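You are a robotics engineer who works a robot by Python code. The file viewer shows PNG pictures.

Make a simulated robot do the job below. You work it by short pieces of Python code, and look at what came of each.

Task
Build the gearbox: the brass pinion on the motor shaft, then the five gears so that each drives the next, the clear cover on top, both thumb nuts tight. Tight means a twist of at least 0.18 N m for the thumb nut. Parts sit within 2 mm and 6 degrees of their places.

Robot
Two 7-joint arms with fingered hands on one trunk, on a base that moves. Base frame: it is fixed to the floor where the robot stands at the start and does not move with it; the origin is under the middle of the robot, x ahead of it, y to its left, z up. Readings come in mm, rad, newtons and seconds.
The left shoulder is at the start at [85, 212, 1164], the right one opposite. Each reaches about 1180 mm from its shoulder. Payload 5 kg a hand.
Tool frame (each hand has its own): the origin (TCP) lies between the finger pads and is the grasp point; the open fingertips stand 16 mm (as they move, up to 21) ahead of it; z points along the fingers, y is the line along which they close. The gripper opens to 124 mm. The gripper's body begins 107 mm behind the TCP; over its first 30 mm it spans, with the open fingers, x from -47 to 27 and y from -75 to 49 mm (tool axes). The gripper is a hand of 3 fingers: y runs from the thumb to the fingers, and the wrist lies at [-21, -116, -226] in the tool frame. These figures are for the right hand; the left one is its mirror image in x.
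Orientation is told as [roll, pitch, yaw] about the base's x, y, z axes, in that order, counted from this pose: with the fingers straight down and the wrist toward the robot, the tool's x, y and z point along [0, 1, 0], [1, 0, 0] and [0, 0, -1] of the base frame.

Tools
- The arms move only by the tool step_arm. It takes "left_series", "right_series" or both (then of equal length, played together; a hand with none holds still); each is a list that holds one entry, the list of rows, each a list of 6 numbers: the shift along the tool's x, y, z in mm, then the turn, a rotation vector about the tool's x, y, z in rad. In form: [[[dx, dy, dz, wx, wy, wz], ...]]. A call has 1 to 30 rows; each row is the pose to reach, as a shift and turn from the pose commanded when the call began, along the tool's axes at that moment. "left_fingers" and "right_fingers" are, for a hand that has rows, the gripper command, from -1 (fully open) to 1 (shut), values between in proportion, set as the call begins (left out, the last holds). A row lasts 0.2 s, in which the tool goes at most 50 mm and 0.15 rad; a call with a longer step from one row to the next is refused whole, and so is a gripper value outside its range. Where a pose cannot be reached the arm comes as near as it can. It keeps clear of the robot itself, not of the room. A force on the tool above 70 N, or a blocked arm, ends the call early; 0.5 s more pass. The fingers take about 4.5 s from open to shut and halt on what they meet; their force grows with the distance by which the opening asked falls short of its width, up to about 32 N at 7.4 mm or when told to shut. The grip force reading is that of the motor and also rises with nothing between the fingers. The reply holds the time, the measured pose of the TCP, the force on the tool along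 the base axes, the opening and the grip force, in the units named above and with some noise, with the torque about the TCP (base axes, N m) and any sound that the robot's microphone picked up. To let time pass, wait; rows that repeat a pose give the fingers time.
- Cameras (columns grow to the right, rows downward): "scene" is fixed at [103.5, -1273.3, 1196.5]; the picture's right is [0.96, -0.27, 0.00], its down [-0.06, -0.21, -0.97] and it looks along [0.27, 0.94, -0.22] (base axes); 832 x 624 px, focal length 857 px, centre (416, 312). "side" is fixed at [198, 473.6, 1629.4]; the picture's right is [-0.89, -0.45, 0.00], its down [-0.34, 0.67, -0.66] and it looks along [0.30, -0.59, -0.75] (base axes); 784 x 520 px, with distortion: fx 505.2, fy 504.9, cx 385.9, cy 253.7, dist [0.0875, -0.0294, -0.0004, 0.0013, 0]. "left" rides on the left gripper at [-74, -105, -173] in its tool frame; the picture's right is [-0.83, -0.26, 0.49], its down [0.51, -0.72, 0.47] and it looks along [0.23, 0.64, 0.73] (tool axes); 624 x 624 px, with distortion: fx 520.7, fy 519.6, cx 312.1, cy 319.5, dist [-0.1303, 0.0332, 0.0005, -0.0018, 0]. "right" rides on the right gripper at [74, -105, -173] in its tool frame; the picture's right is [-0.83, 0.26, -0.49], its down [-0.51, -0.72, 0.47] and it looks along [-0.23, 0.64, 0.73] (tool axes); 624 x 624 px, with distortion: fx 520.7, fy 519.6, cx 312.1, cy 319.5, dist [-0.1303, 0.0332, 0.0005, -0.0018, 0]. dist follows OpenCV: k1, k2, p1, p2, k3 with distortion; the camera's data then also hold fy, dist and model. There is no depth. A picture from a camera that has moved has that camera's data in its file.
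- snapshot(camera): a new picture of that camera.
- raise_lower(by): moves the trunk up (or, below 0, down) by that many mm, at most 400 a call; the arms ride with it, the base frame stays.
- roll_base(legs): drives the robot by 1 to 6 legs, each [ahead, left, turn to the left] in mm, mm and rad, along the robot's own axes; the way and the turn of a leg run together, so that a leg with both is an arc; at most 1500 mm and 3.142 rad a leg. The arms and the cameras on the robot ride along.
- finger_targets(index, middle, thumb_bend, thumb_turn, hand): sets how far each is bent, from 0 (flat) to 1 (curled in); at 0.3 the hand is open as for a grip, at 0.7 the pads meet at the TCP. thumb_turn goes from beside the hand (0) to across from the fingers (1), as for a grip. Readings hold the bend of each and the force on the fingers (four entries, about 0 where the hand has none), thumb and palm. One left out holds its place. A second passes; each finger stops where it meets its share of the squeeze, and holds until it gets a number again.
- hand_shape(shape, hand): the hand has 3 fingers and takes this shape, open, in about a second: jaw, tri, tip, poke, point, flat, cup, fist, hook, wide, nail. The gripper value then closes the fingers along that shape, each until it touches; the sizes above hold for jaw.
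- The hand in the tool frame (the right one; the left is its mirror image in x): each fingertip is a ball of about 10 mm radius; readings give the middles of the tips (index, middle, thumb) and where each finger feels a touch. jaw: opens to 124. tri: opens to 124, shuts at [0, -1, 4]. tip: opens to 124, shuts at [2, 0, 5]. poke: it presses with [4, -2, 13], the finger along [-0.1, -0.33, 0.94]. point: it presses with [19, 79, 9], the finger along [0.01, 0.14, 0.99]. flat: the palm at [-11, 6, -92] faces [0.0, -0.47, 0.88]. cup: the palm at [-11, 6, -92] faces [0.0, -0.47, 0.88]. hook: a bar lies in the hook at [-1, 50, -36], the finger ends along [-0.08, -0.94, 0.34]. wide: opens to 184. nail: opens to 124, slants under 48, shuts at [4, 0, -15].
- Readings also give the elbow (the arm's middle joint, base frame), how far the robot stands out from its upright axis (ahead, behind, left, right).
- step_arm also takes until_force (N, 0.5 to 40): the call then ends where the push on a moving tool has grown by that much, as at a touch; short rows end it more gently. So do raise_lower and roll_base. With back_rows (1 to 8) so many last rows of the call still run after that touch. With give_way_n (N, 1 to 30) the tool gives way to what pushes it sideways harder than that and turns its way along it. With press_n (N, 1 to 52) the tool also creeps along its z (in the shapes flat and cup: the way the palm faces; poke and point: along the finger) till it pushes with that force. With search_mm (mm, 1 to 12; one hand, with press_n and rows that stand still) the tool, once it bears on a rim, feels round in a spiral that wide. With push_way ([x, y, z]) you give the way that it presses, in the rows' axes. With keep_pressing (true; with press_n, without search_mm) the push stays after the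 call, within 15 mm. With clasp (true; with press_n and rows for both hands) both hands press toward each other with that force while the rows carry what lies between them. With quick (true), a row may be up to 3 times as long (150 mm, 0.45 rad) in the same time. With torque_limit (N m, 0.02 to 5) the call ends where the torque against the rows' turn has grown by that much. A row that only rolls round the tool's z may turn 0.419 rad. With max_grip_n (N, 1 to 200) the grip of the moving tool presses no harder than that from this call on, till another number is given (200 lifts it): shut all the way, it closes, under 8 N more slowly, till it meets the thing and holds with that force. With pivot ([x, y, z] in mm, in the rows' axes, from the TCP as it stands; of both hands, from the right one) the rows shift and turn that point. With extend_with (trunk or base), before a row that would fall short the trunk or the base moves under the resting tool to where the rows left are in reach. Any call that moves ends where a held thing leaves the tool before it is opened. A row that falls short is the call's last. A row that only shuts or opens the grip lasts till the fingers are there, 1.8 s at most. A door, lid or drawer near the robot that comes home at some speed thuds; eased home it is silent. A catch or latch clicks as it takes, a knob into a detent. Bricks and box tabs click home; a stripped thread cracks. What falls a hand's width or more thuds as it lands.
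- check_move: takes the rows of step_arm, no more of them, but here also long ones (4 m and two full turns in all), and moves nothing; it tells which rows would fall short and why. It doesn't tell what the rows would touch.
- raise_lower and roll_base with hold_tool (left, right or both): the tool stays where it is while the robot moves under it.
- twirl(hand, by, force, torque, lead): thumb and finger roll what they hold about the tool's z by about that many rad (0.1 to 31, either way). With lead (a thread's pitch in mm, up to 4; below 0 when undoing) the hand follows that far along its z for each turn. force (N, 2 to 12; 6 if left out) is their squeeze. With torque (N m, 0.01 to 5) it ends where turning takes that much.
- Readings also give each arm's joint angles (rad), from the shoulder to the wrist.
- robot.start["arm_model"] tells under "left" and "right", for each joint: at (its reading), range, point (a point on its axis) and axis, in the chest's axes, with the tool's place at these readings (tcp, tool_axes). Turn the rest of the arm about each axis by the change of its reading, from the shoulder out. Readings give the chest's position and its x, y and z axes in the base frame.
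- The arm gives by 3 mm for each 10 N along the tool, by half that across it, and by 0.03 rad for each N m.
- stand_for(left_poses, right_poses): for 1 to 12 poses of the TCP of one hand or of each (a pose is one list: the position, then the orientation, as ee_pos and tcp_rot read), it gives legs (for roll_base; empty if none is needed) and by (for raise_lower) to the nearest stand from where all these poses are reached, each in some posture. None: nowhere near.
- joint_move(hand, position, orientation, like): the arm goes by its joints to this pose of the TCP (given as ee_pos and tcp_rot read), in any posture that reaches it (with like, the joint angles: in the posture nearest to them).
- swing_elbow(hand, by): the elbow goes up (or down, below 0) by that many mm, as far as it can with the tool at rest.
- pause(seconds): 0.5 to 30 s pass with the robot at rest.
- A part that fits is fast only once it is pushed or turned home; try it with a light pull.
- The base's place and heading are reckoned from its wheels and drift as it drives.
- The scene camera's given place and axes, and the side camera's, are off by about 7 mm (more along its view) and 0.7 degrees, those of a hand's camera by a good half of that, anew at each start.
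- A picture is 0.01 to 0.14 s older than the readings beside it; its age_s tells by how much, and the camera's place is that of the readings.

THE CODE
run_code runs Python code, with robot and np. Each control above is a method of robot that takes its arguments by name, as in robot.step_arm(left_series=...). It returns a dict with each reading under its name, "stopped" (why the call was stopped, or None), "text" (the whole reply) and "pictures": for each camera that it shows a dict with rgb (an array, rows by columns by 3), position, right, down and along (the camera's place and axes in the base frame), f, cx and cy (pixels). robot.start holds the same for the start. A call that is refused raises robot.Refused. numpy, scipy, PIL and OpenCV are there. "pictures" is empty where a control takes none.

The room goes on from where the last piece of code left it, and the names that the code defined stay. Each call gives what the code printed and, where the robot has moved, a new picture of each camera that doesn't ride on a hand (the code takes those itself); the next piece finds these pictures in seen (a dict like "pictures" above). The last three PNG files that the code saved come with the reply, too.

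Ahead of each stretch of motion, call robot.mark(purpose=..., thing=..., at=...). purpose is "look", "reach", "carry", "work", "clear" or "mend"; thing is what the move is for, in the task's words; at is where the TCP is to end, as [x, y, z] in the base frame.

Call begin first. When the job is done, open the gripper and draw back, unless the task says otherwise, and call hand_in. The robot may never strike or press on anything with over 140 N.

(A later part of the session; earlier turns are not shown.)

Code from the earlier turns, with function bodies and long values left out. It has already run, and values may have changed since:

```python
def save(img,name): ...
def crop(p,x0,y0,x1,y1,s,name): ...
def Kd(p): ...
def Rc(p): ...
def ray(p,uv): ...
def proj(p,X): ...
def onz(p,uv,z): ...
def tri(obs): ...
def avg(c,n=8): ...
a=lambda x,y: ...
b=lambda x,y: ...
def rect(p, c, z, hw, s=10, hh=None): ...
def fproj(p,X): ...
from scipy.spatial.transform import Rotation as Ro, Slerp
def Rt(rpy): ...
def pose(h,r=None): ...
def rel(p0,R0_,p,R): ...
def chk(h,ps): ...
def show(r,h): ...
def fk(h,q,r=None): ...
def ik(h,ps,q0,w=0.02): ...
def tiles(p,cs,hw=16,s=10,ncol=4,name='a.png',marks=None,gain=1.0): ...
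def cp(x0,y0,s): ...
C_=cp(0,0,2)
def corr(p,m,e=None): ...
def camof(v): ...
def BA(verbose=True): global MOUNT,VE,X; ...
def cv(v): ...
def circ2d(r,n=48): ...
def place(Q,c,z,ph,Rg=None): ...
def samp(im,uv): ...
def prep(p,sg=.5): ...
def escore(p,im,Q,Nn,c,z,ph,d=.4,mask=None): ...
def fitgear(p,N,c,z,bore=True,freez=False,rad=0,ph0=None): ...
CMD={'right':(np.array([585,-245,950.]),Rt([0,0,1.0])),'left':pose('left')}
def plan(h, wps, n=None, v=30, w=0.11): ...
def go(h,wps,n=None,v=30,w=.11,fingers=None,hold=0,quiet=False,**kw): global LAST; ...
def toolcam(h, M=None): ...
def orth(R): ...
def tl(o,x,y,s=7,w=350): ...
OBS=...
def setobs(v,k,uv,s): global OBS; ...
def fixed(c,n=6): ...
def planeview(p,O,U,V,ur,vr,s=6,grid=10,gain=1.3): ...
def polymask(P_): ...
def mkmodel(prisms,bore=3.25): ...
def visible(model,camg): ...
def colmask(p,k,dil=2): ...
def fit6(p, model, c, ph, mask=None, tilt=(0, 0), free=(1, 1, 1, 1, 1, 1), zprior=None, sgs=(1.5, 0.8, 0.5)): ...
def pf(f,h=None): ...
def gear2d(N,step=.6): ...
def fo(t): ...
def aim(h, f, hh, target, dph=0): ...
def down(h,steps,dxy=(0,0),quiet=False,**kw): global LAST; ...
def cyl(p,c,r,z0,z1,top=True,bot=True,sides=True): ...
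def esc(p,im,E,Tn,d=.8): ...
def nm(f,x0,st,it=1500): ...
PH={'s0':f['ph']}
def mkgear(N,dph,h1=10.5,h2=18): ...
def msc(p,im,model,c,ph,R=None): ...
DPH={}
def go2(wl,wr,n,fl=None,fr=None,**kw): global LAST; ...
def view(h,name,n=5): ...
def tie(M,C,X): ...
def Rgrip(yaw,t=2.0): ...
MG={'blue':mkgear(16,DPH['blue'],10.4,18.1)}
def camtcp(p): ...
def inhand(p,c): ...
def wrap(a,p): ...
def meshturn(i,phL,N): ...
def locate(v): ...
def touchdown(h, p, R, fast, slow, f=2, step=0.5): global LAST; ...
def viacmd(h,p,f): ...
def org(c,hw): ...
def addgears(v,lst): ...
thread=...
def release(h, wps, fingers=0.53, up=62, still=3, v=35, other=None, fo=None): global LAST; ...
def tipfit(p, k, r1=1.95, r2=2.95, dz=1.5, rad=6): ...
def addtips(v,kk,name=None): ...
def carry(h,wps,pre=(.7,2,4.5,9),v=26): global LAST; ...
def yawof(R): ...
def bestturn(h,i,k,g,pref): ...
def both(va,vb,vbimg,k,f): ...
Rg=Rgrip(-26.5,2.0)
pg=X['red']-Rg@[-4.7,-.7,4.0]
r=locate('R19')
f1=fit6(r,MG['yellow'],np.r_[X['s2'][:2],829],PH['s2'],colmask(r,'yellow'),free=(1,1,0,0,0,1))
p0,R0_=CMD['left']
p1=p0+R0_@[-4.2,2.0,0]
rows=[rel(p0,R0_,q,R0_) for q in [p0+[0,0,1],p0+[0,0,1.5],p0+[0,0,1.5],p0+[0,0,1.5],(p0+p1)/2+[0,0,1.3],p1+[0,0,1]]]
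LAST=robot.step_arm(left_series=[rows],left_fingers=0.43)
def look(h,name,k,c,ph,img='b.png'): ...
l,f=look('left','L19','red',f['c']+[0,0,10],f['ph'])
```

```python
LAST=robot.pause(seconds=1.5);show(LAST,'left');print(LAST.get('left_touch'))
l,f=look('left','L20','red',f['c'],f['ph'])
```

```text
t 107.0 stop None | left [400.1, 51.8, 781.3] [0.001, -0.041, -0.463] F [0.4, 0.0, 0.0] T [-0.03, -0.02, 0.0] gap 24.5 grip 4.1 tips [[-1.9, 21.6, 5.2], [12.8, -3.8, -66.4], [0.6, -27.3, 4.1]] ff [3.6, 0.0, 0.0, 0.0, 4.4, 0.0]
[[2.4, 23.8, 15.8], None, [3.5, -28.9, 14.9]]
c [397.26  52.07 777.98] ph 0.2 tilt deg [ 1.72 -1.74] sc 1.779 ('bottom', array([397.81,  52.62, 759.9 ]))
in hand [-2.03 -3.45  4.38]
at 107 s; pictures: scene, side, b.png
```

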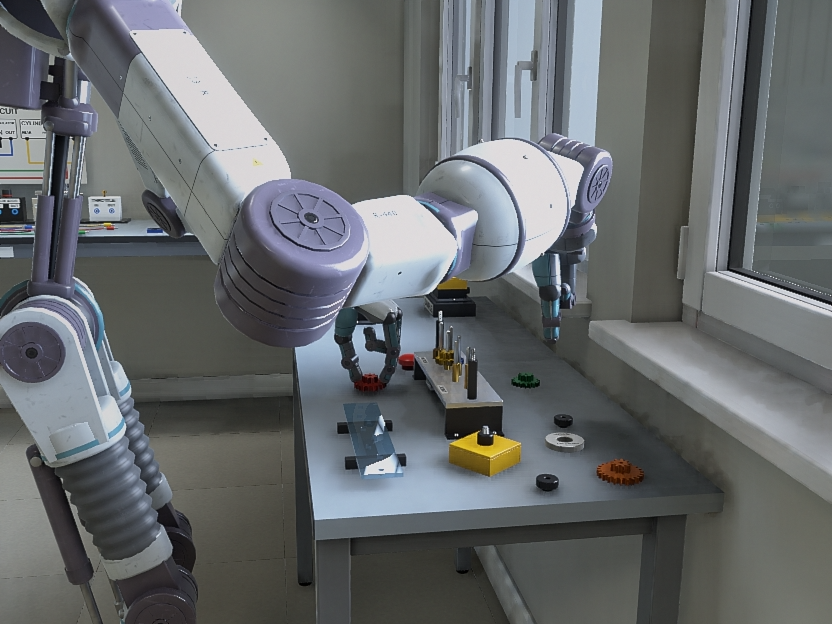

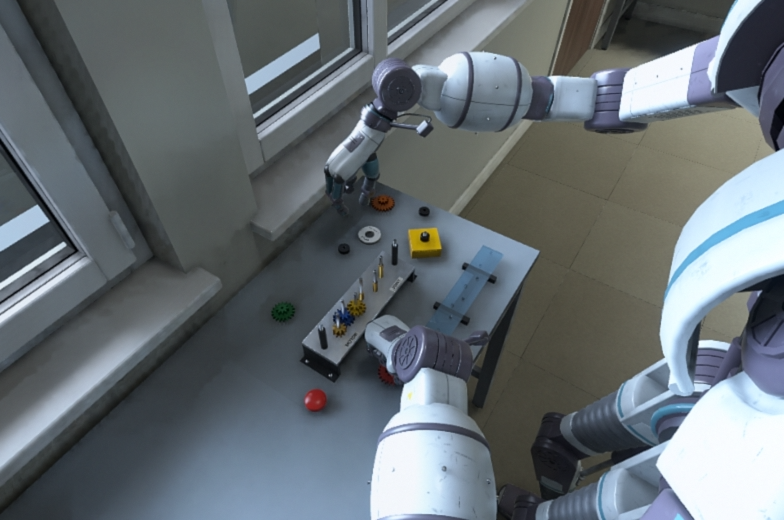

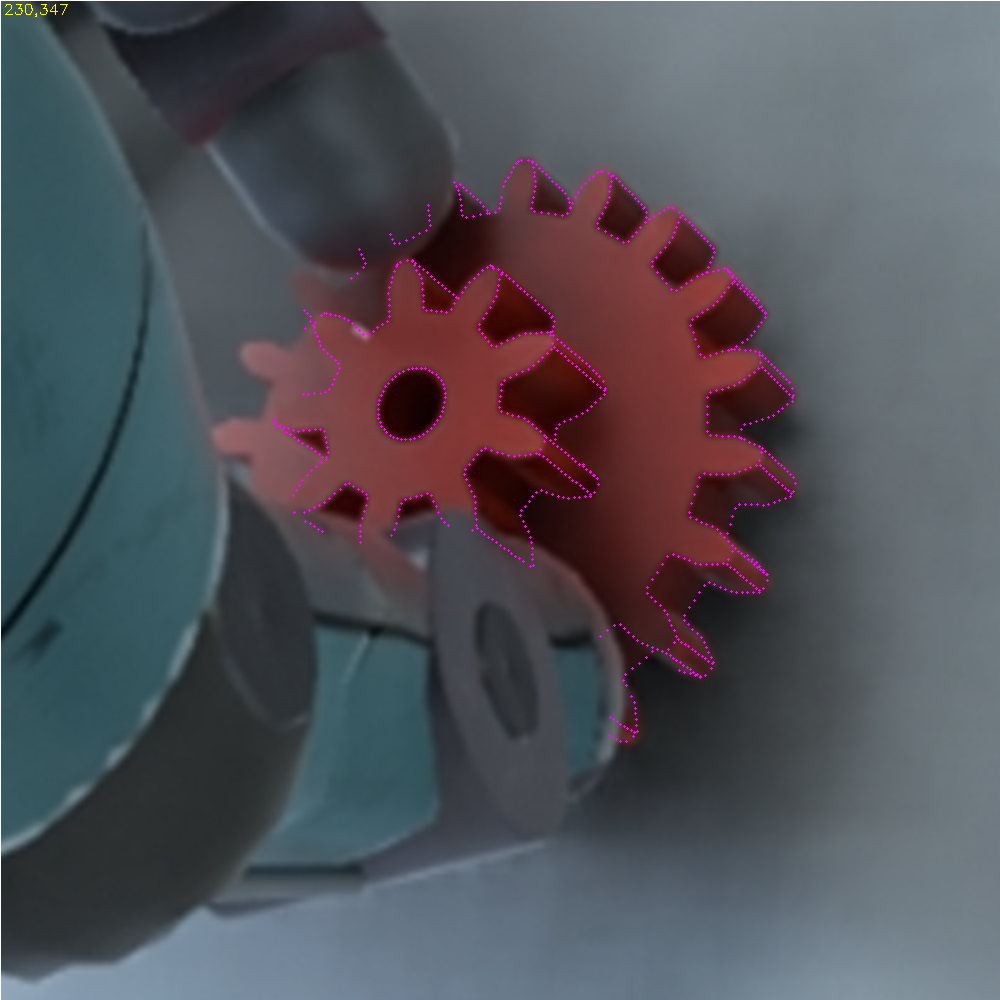

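```python
CMD['left']=(np.array([400.4,52.1,781.9]),CMD['left'][1])
g=viacmd('left',l,f);dp=bestturn('left',3,'red',g,-9);p,R=aim('left',g,18.1,X['s3']+[0,0,13],dp);print(np.degrees([dp,yawof(R)]),p)
go('left',[((415,35,872),None),((470,-10,912),None),(p,R)],v=18)
l,f=look('left','L21','red',X['s3']+[0,0,31],g['ph']+dp);R20=view('right','R20')
save(np.hstack([l['rgb'],R20['rgb']]),'a.png')
addtips('L21',['s4','s5'],'c.png')
```

```text
[ 12.22 -14.21] [522.05 -48.33 899.69]
rows 20  t 111.5 stop None | left [521.5, -48.9, 901.7] [-0.03, -0.036, -0.253] F [0.1, 0.0, -0.8] T [-0.03, -0.03, 0.04] gap 24.4 grip 3.3 tips [[-1.9, 21.6, 5.2], [12.8, -3.8, -66.4], [0.6, -27.3, 4.1]] ff [3.6, 0.0, 0.0, 0.1, 4.4, 0.1]
c [518.94 -49.28 896.51] ph 12.3 tilt deg [ 0.42 -0.93] sc 1.947 ('bottom', array([519.24, -49.15, 878.41]))
in hand [-1.88 -3.11  4.98]
at 111 s; pictures: scene, side, b.png, a.png, c.png
```

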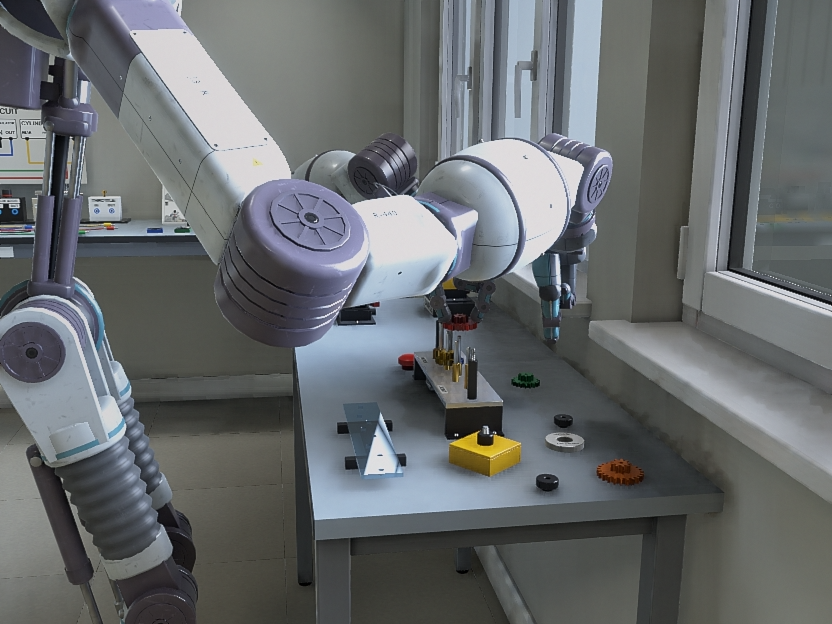

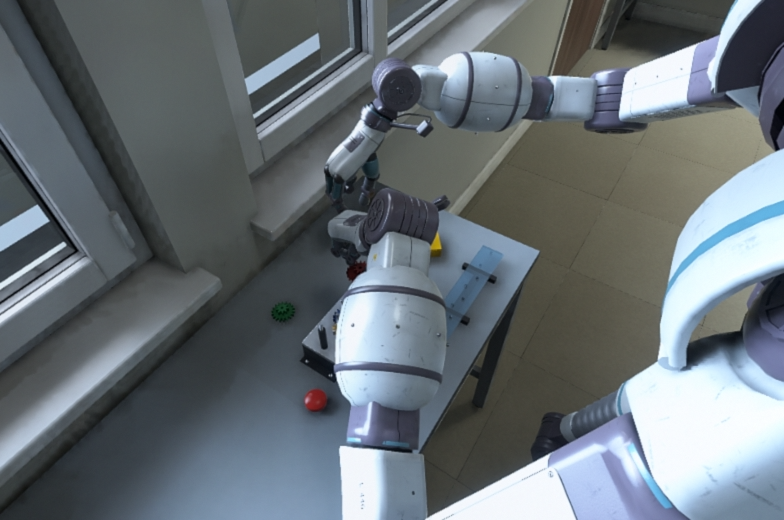

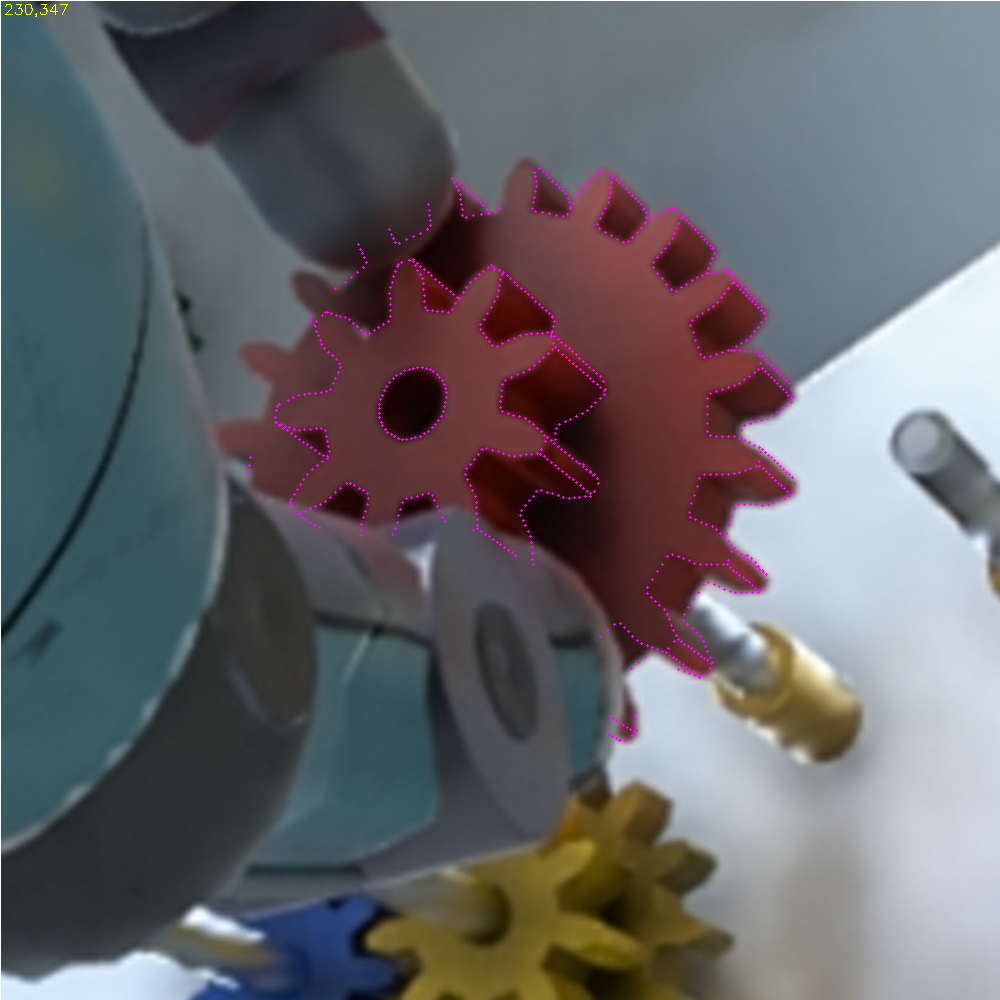

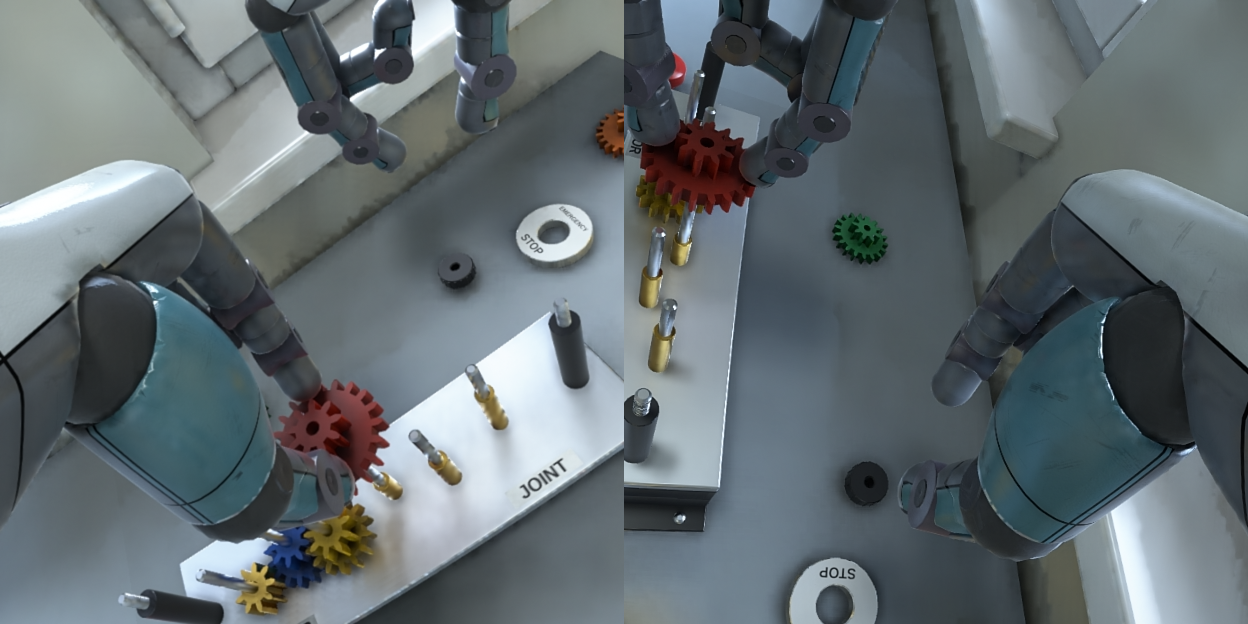

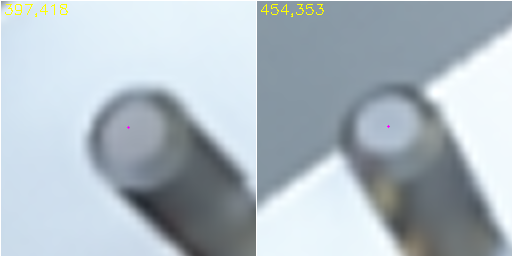

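```python
setobs('L21','s4',(397+133/8,418+129/8),.3)
X['g2']=np.r_[X['s2'][:2],829];setobs('R19','g2',fproj(cv('R19'),f1['c'])[0],.3)
addtips('L21',['s0'],'c.png');addgears('L21',['g0','g2']);l=locate('L21')
cs=[fproj(l,X[k])[0] for k in ['nutB','postJ','postM']];tiles(l,cs,20,8,3,'a.png',marks=cs)
BA(False)
f=both('L21','R19','R20','red',f);print(X['s3'],X['g2'],X['cNL'])
```

```text
g0 [517.84  42.64 817.79] 12.506337264651263 2.44
g2 [511.94 -12.6  829.  ] 24.340419608960687 1.65
locate L21 [-0.75 -1.15  0.92 -0.22  0.53 -0.29] res [-2.36  0.72  0.59  1.18 -9.63 -3.32  3.75  1.11  5.33 -0.37]
c [518.72 -50.23 896.26] ph 12.3 tilt deg [ 0.41 -0.76] sc 2.005 ('bottom', array([518.96, -50.11, 878.16]))
c [518.68 -50.78 896.36] ph 12.3 tilt deg [-0.52 -0.65] sc 1.875 ('bottom', array([518.88, -50.95, 878.26]))
[518.82 -50.23 895.95] [0.1, 0.1]
[518.37 -49.5  864.12] [511.09 -13.99 829.31] [487.78 101.13 799.43]
at 111 s; pictures: c.png, a.png
```

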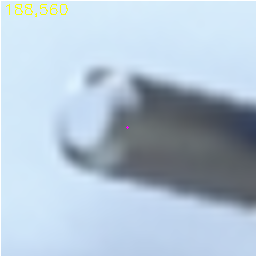

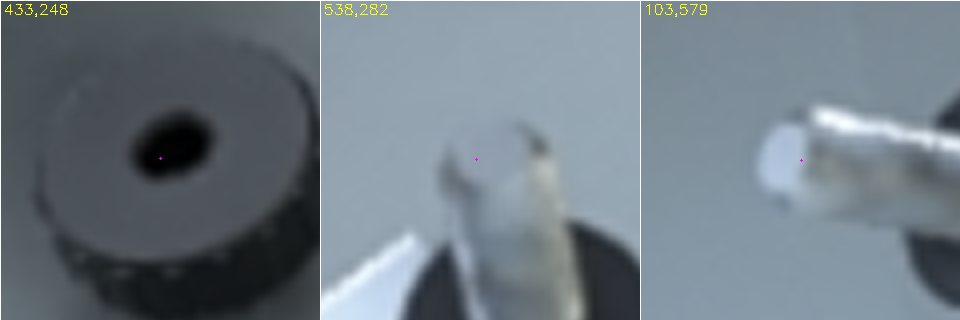

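```python
o=[o[2] for o in OBS if o[:2]==('L21','s0')][0];o=org(o,16);setobs('L21','s0',(o[0]+84/8,o[1]+120/8),.4)
setobs('L21','nutB',tl((433,248),173,146,8,320),.4);setobs('L21','postJ',tl((538,282),490,152,8,320),.5);setobs('L21','postM',tl((103,579),783,158,8,320),.4)
BA(False);locate('L21');f=both('L21','R19','R20','red',f);print(X['s3'],X['nutB'])
def settilt(f,t): f['tilt']=np.radians(t);f['R']=Ro.from_rotvec(np.r_[f['tilt'],0]).as_matrix()@Ro.from_rotvec([0,0,f['ph']]).as_matrix()
settilt(f,[0,-.65])
dp=meshturn(3,f['ph']+DPH['red'],20);print(np.degrees(dp));p,R=aim('left',f,18.1,X['s3']+[0,0,3],dp);PH['s3']=f['ph']+dp
st=[1.5,1,1,1,1,1,1.5,2.5,4,5,5,5,3.5,2]+[1.2]*4+[1.5,1.5,1.2,1,1,.8,.7];print(sum(st))
thread('left',p,R,3,st,F=2.2)
L22=view('left','L22');R21=view('right','R21');save(np.hstack([crop(L22,220,300,520,600,3,'a.png'),crop(R21,0,80,225,305,4,'a.png')]),'a.png')
```

```text
locate L21 [-0.11 -0.75 -0.7  -0.    0.2   0.14] res [-0.48 -0.71 -0.    0.53 -0.36  0.93  0.66 -0.18  0.26 -0.9   0.04  0.5  -0.   -0.16  0.21 -0.23]
c [518.99 -50.15 895.53] ph 12.4 tilt deg [ 0.42 -0.8 ] sc 2.004 ('bottom', array([519.24, -50.02, 877.43]))
c [518.65 -50.71 896.46] ph 12.3 tilt deg [-0.55 -0.65] sc 1.875 ('bottom', array([518.86, -50.89, 878.37]))
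[518.7  -50.23 895.99] [0.0, 0.0]
[518.34 -49.46 864.26] [ 638.69 -179.83  765.05]
0.14773553909378115
47.5
t 117.3 stop None | left [521.4, -47.9, 842.9] [-0.042, -0.028, -0.246] F [1.0, -0.5, -1.3] T [0.04, -0.01, 0.04] gap 24.0 grip 4.2 tips [[-1.9, 21.6, 5.2], [12.8, -3.8, -66.4], [0.6, -27.3, 4.1]] ff [3.9, 0.0, 0.0, 0.0, 4.5, 0.0]
[[1.8, 23.3, 16.8], None, [2.7, -30.0, 16.3]] [521.73 -47.54 841.53]
at 117 s; pictures: scene, side, a.png
```

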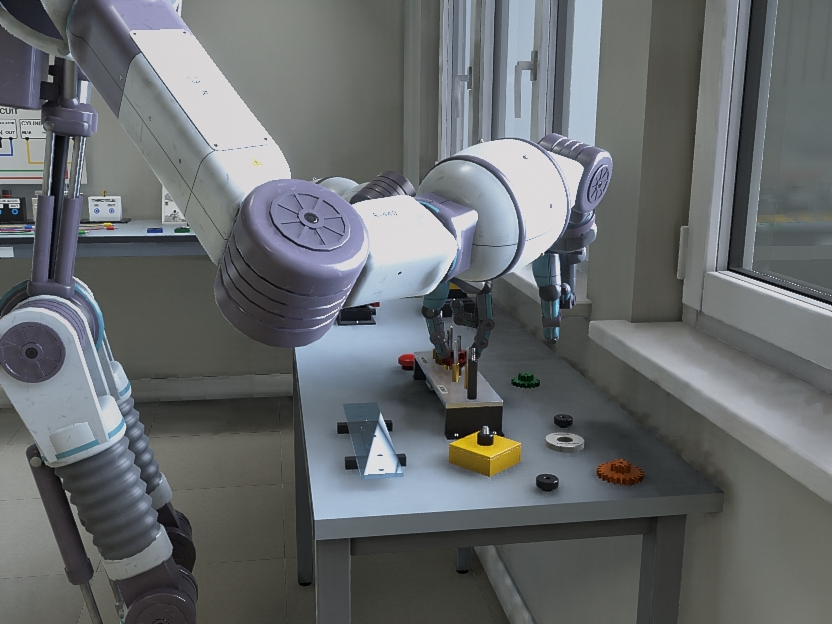

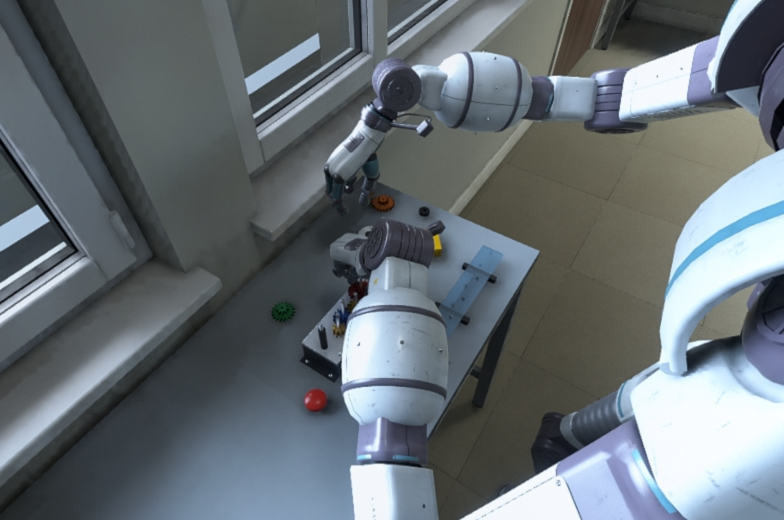

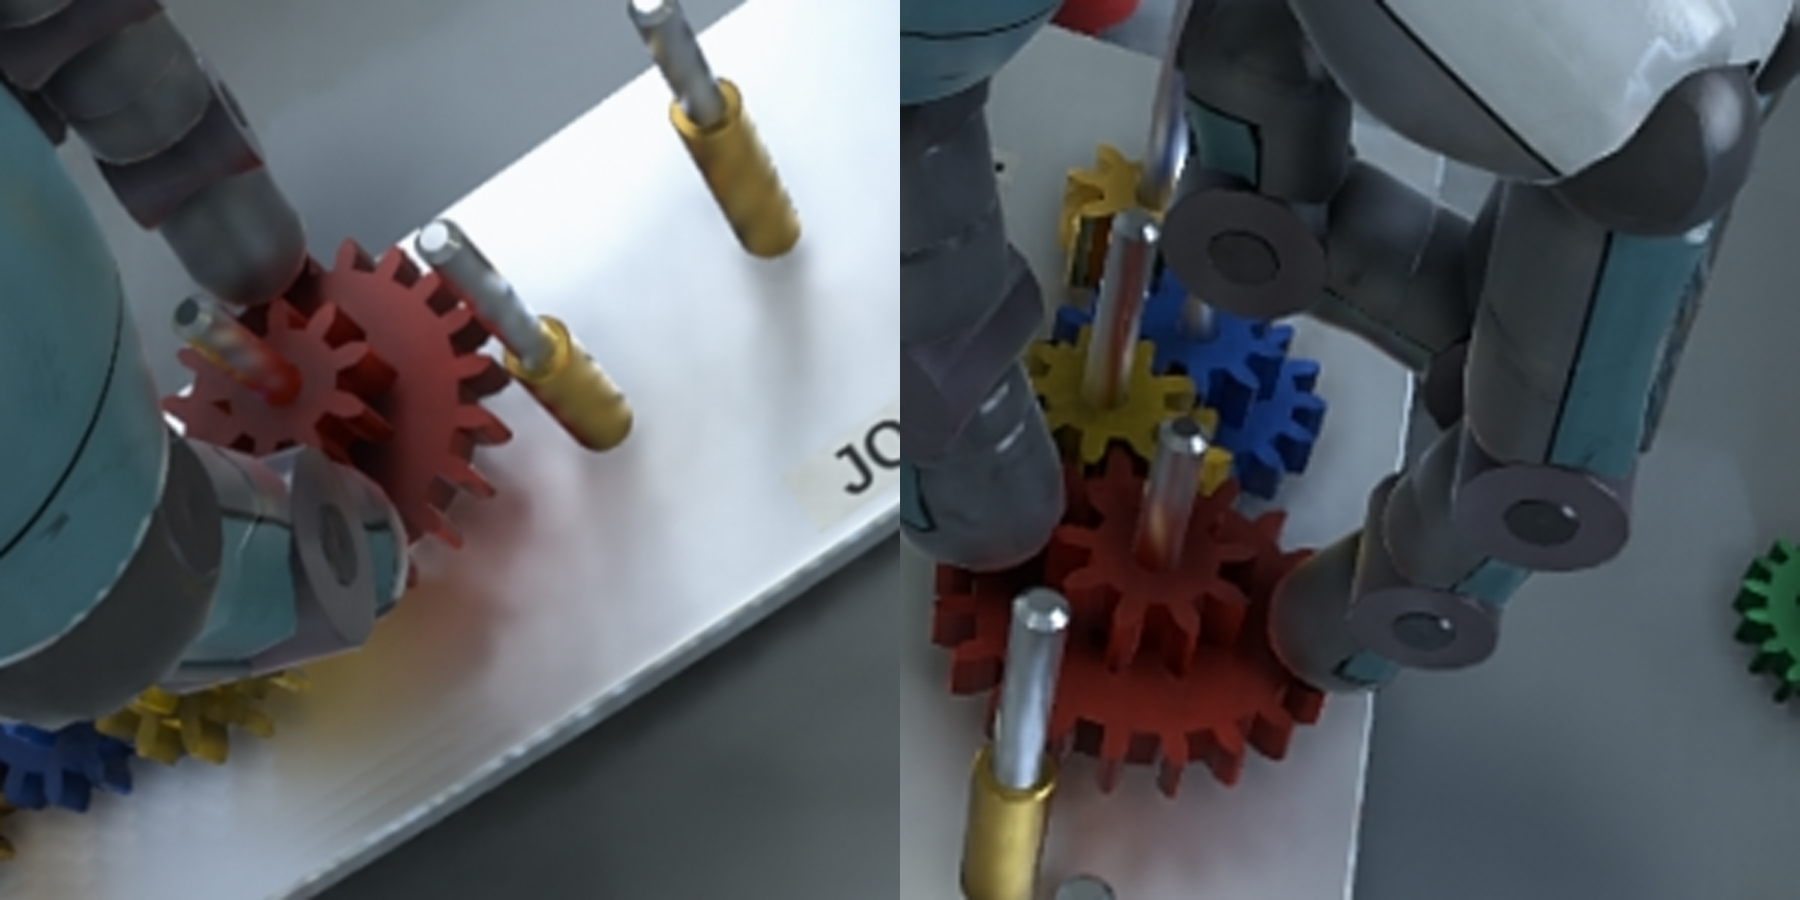

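```python
sill=tri([(cv('R17'),C_(657,232)),(cv('L9'),C_(745,212)),(cv('R1'),C_(690,222))]);print(sill)
assert sill[0][0]>740
Rg=Rgrip(-21,2.3);pg=X['green']-Rg@[-1.8,-1.0,3.6];print(pg)
CMD['left']=(np.array([521.5,-47.9,842.6]),CMD['left'][1])
robot.mark(purpose='reach',thing='green gear',at=[float(x) for x in pg])
release('left',[((590,-10,905),None),(pg+[-6,-3,70],Rg),(pg+[0,0,13],Rg)],fingers=0.45,up=48,v=30)
l,f=look('left','L23','green',X['green'],np.radians(6.7))
R22=view('right','R22');r=dict(cv('R19'));r['rgb']=R22['rgb']
f1=fit6(r,MG['red'],np.r_[X['s3'][:2],838],PH['s3'],colmask(r,'red'),free=(1,1,0,0,0,1));pf(f1);print(X['s3'],np.degrees(PH['s3']))
crop(R22,0,0,312,312,3,'a.png');
```

```text
(array([674.53,   1.52, 924.04]), [71.1, 66.4, 15.4])
Traceback (most recent call last):
  File "code59", line 3, in <module>
    assert sill[0][0]>740
           ^^^^^^^^^^^^^^
AssertionError
at 117 s; pictures: none, as the robot has not moved
```

```python
sA=tri([(cv('R17'),C_(657,232)),(cv('R1'),C_(690,222))]);sB=tri([(cv('L9'),C_(745,212)),(cv('S0'),(590,322)),(cv('D0'),(251,220))]);print(sA,sB)
assert min(sA[0][0],sB[0][0])>745
Rg=Rgrip(-21,2.3);pg=X['green']-Rg@[-1.8,-1.0,3.6];print(pg)
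CMD['left']=(np.array([521.5,-47.9,842.6]),CMD['left'][1])
robot.mark(purpose='reach',thing='green gear',at=[float(x) for x in pg])
release('left',[((590,-10,905),None),(pg+[-6,-3,70],Rg),(pg+[0,0,13],Rg)],fingers=0.45,up=48,v=30)
l,f=look('left','L23','green',X['green'],np.radians(6.7))
R22=view('right','R22');r=dict(cv('R19'));r['rgb']=R22['rgb']
f1=fit6(r,MG['red'],np.r_[X['s3'][:2],838],PH['s3'],colmask(r,'red'),free=(1,1,0,0,0,1));pf(f1);print(X['s3'],np.degrees(PH['s3']))
crop(R22,0,0,312,312,3,'a.png');
```

```text
(array([752.8 ,  82.86, 876.06]), [0.4, 0.4]) (array([755.85, -58.43, 880.82]), [12.6, 17.4, 26.9])
[667.1   28.   772.17]
t 122.0 stop None | left [666.5, 26.3, 786.4] [0.004, -0.044, -0.366] F [-0.6, 0.0, -0.3] T [0.0, 0.03, 0.0] gap 33.7 grip 0.0 tips [[-1.4, 26.9, 5.9], [11.9, -4.2, -57.0], [-0.5, -29.1, 4.3]] ff [0.0, 0.0, 0.1, 0.1, 0.0, 0.1]
c [666.37  25.92 768.09] ph 6.8 tilt deg [0.42 0.08] sc 1.388 ('bottom', array([666.34,  26.06, 749.99]))
in hand [-1.97 -2.66 17.37]
c [518.52 -49.43 838.  ] ph 11.8 tilt deg [0. 0.] sc 2.016 
[518.34 -49.46 864.26] 12.522247876295422
at 122 s; pictures: scene, side, b.png, a.png
```

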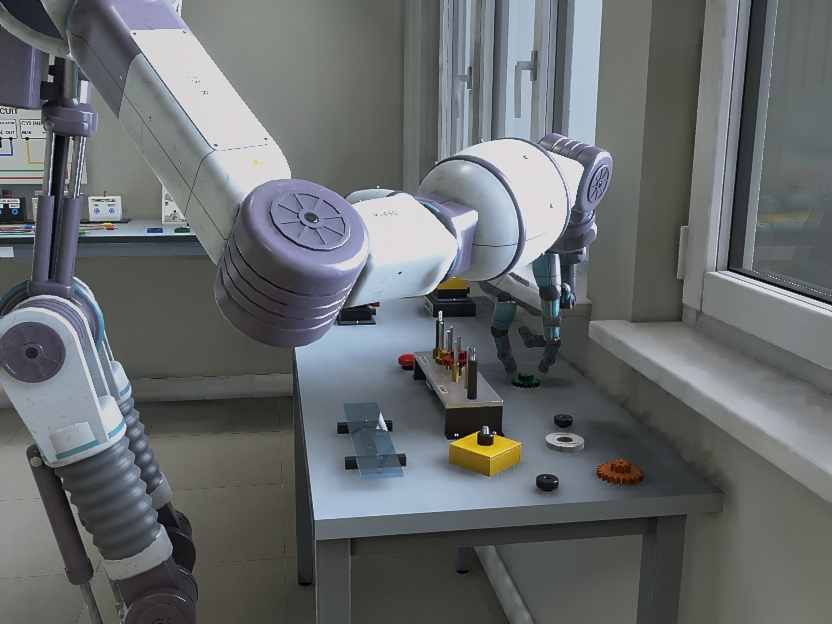

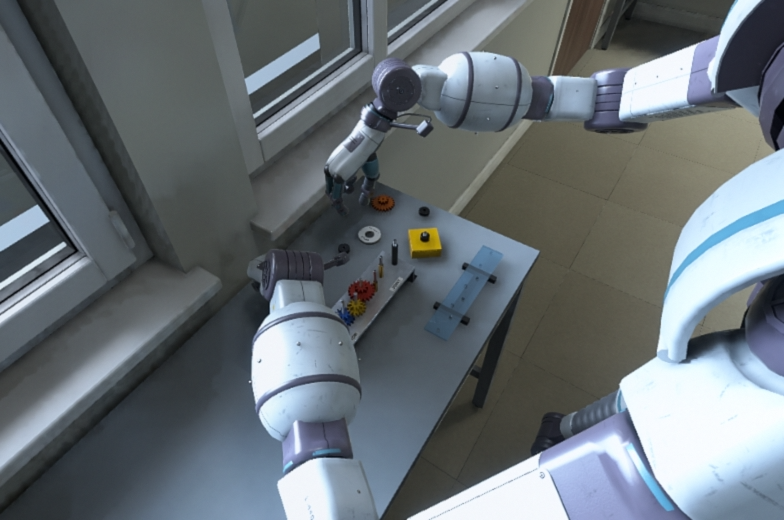

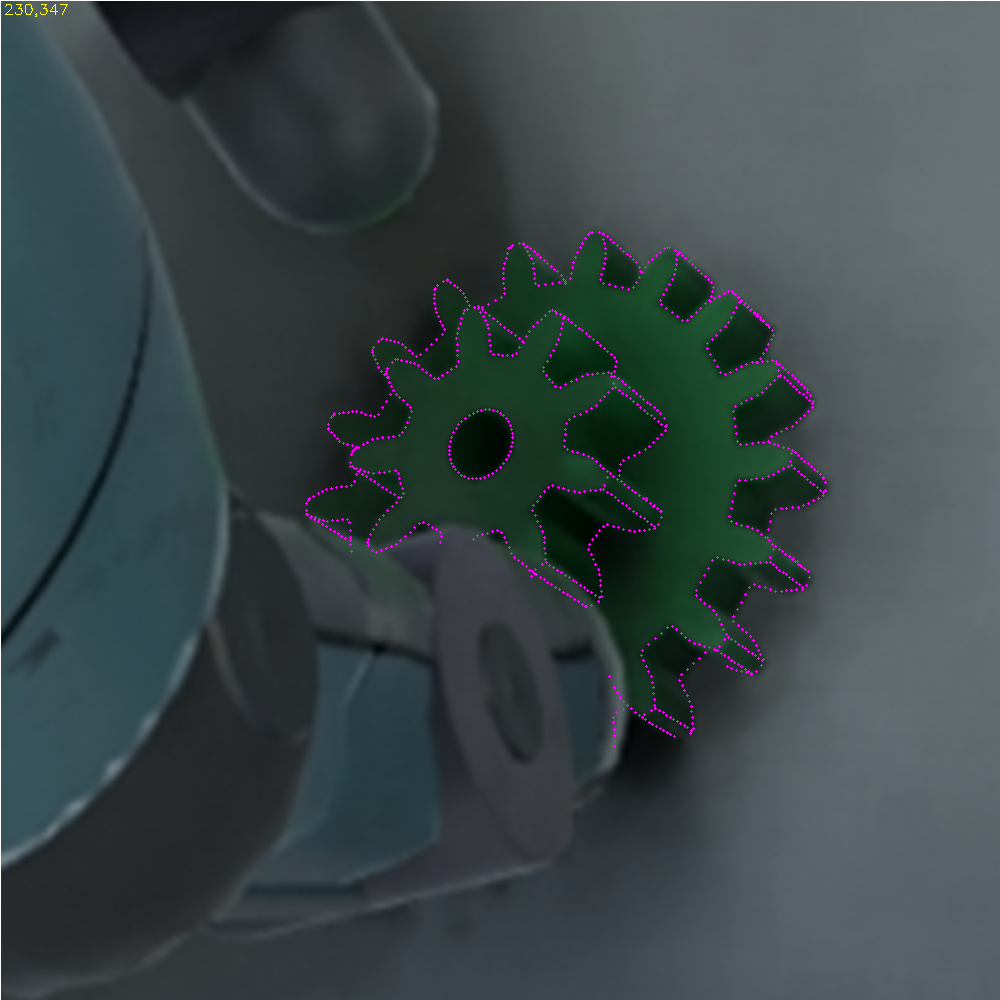

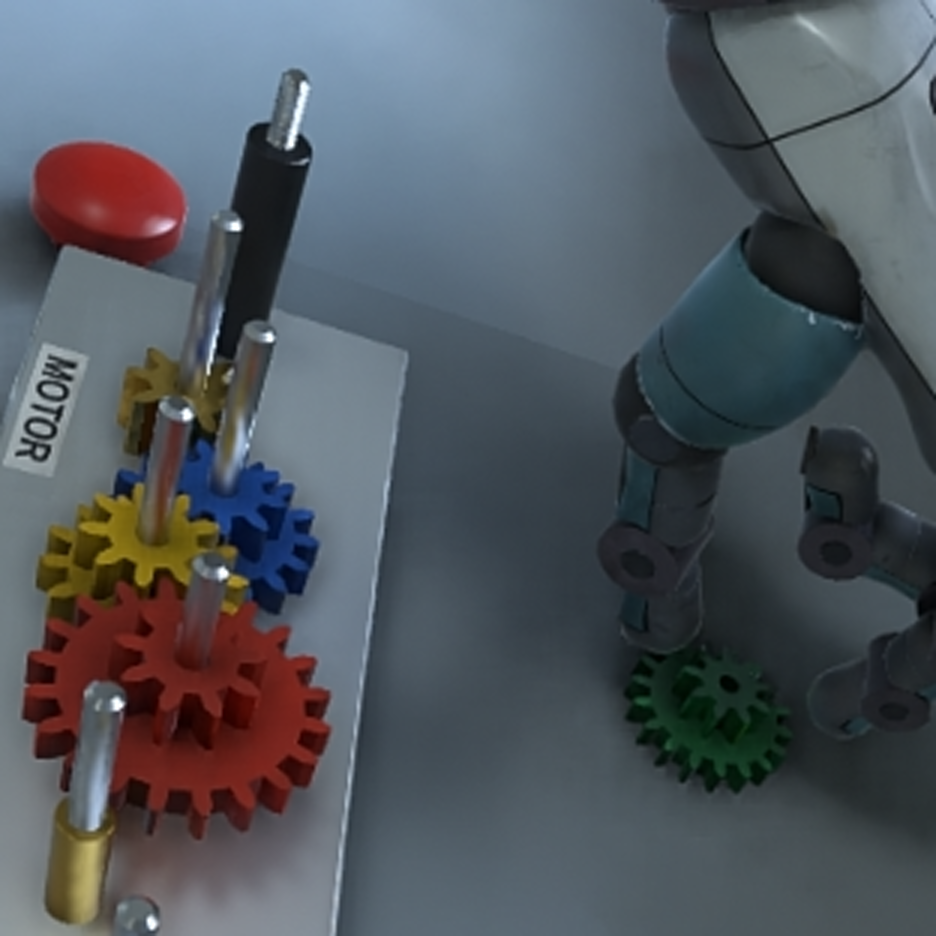

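```python
PH['s3']=f1['ph'];X['g3']=np.r_[X['s3'][:2],838];setobs('R19','g3',fproj(r,f1['c'])[0],.3)
p0,R0_=CMD['left']
go('left',[(p0+R0_@(f['ih']-[-1.8,-1.3,3.5]),R0_)],n=3,hold=1)
l,f=look('left','L24','green',X['green'],np.radians(6.7))
if 2.6<f['ih'][2]<4.1:
    down('left',[0]*5,fingers=1,max_grip_n=8);print(LAST.get('left_touch'))
    l,f=look('left','L25','green',f['c'],f['ph'])
```

```text
rows 4  t 122.8 stop None | left [666.8, 27.4, 772.8] [0.004, -0.044, -0.366] F [-0.8, -0.2, 0.5] T [0.01, 0.02, 0.01] gap 34.2 grip 0.0 tips [[-1.4, 26.9, 5.9], [11.9, -4.2, -57.0], [-0.5, -29.1, 4.3]] ff [0.1, 0.0, 0.0, 0.0, 0.8, 0.1]
c [665.31  26.24 767.95] ph 6.9 tilt deg [ 0.44 -0.03] sc 1.426 ('bottom', array([665.32,  26.38, 749.85]))
in hand [-1.78 -0.85  3.5 ]
t 124.8 stop None | left [666.3, 26.7, 773.7] [0.004, -0.045, -0.363] F [0.6, 0.5, 1.2] T [-0.03, -0.03, 0.06] gap 23.4 grip 3.7 tips [[-1.9, 22.5, 5.1], [11.6, -4.3, -65.9], [0.5, -21.7, 2.6]] ff [3.4, 0.1, 0.1, 0.1, 4.0, 0.0]
 mean [0.06, 0.13, 0.96] []
[[1.8, 24.0, 15.3], None, [-0.3, -17.1, 8.4]]
c [666.4   25.91 767.66] ph 6.1 tilt deg [0.1  0.12] sc 1.348 ('bottom', array([666.36,  25.94, 749.56]))
in hand [-2.15  0.15  4.5 ]
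at 125 s; pictures: scene, side, b.png
```

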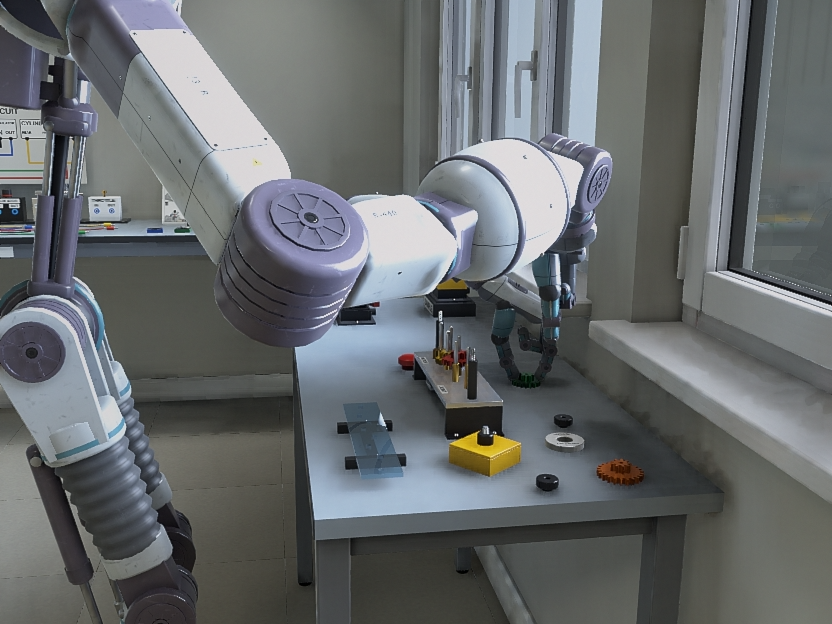

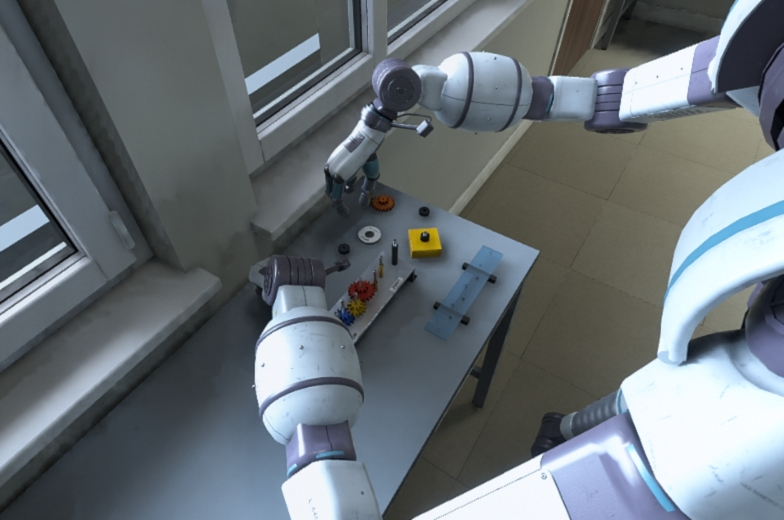

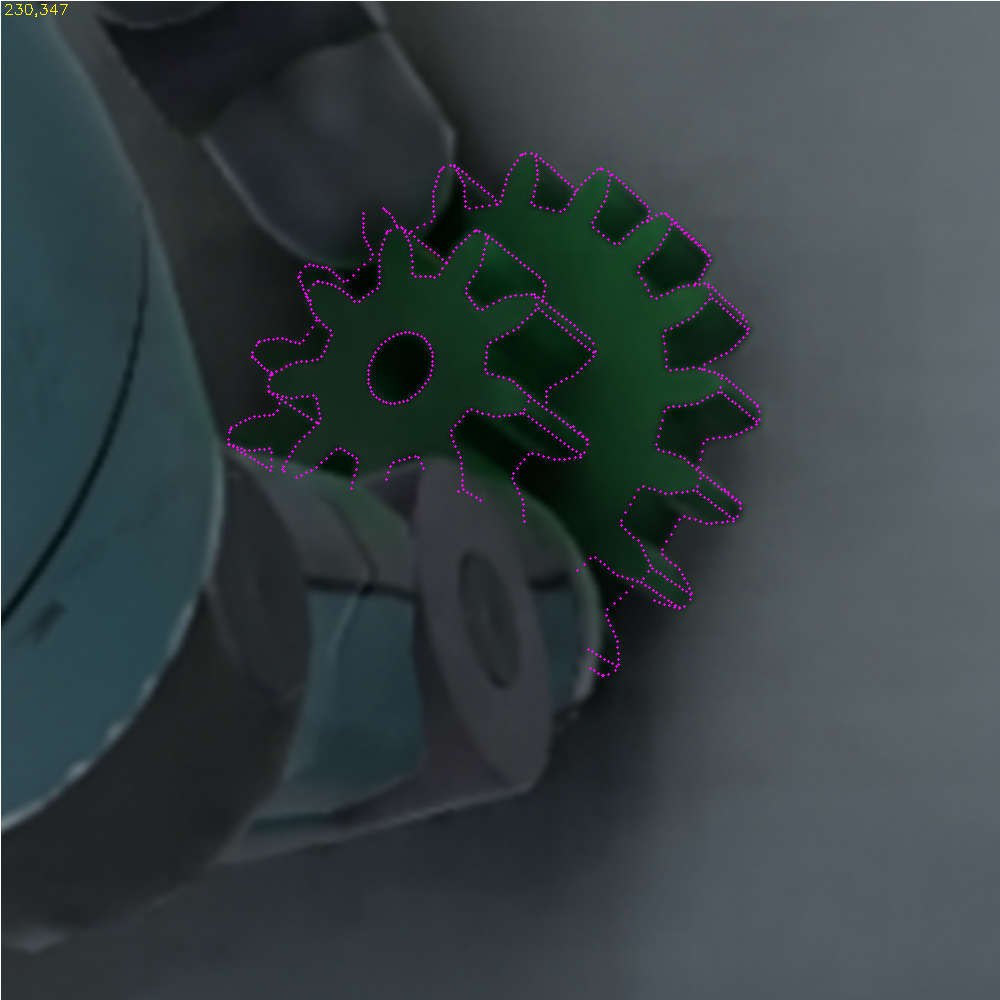

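```python
robot.mark(purpose='carry',thing='green gear',at=[504,-78,851])
down('left',[-.7,-1,-2,-3,-4]);print(LAST.get('left_touch'))
l,f=look('left','L26','green',f['c']+[0,0,10],f['ph'])
if not LAST['stopped'] and np.linalg.norm(f['tilt'])<.06 and f['ih'][2]<6:
    g=viacmd('left',l,f);dp=bestturn('left',4,'green',g,-9);p,R=aim('left',g,18.1,X['s4']+[0,0,13],dp);print(np.degrees([dp,yawof(R)]),p)
    go('left',[((645,12,868),None),((570,-38,912),None),(p,R)],v=18)
    l,f=look('left','L27','green',X['s4']+[0,0,31],g['ph']+dp);R23=view('right','R23')
    save(np.hstack([l['rgb'],R23['rgb']]),'a.png')
    cs=[fproj(l,X[k])[0] for k in ['s5','postJ','nutB','s0']];tiles(l,cs,20,8,4,'c.png',marks=cs)
```

```text
t 126.2 stop None | left [667.1, 26.7, 783.2] [0.004, -0.045, -0.363] F [-0.1, 0.8, -0.5] T [0.0, -0.01, -0.01] gap 23.4 grip 3.7 tips [[-1.9, 22.5, 5.1], [11.6, -4.3, -65.9], [0.5, -21.7, 2.6]] ff [3.3, 0.1, 0.0, 0.0, 4.0, 0.0]
 mean None []
[[0.7, 24.1, 16.7], None, [-0.3, -16.9, 9.1]]
c [666.33  26.13 778.01] ph 6.2 tilt deg [0.23 0.58] sc 1.295 ('bottom', array([666.14,  26.21, 759.91]))
in hand [-2.1   0.33  4.78]
[  4.04 -16.97] [503.61 -77.63 900.08]
rows 23  t 131.1 stop None | left [503.9, -78.6, 899.1] [0.008, -0.061, -0.301] F [1.1, 0.1, -0.2] T [0.0, -0.01, 0.0] gap 23.4 grip 4.0 tips [[-1.9, 22.5, 5.1], [11.6, -4.3, -65.9], [0.5, -21.7, 2.6]] ff [3.2, 0.0, 0.0, 0.0, 3.9, 0.0]
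c [504.36 -79.4  895.12] ph 10.0 tilt deg [ 0.44 -0.12] sc 1.927 ('bottom', array([504.4 , -79.26, 877.02]))
in hand [-1.92  0.64  5.28]
at 131 s; pictures: scene, side, b.png, a.png, c.png
```

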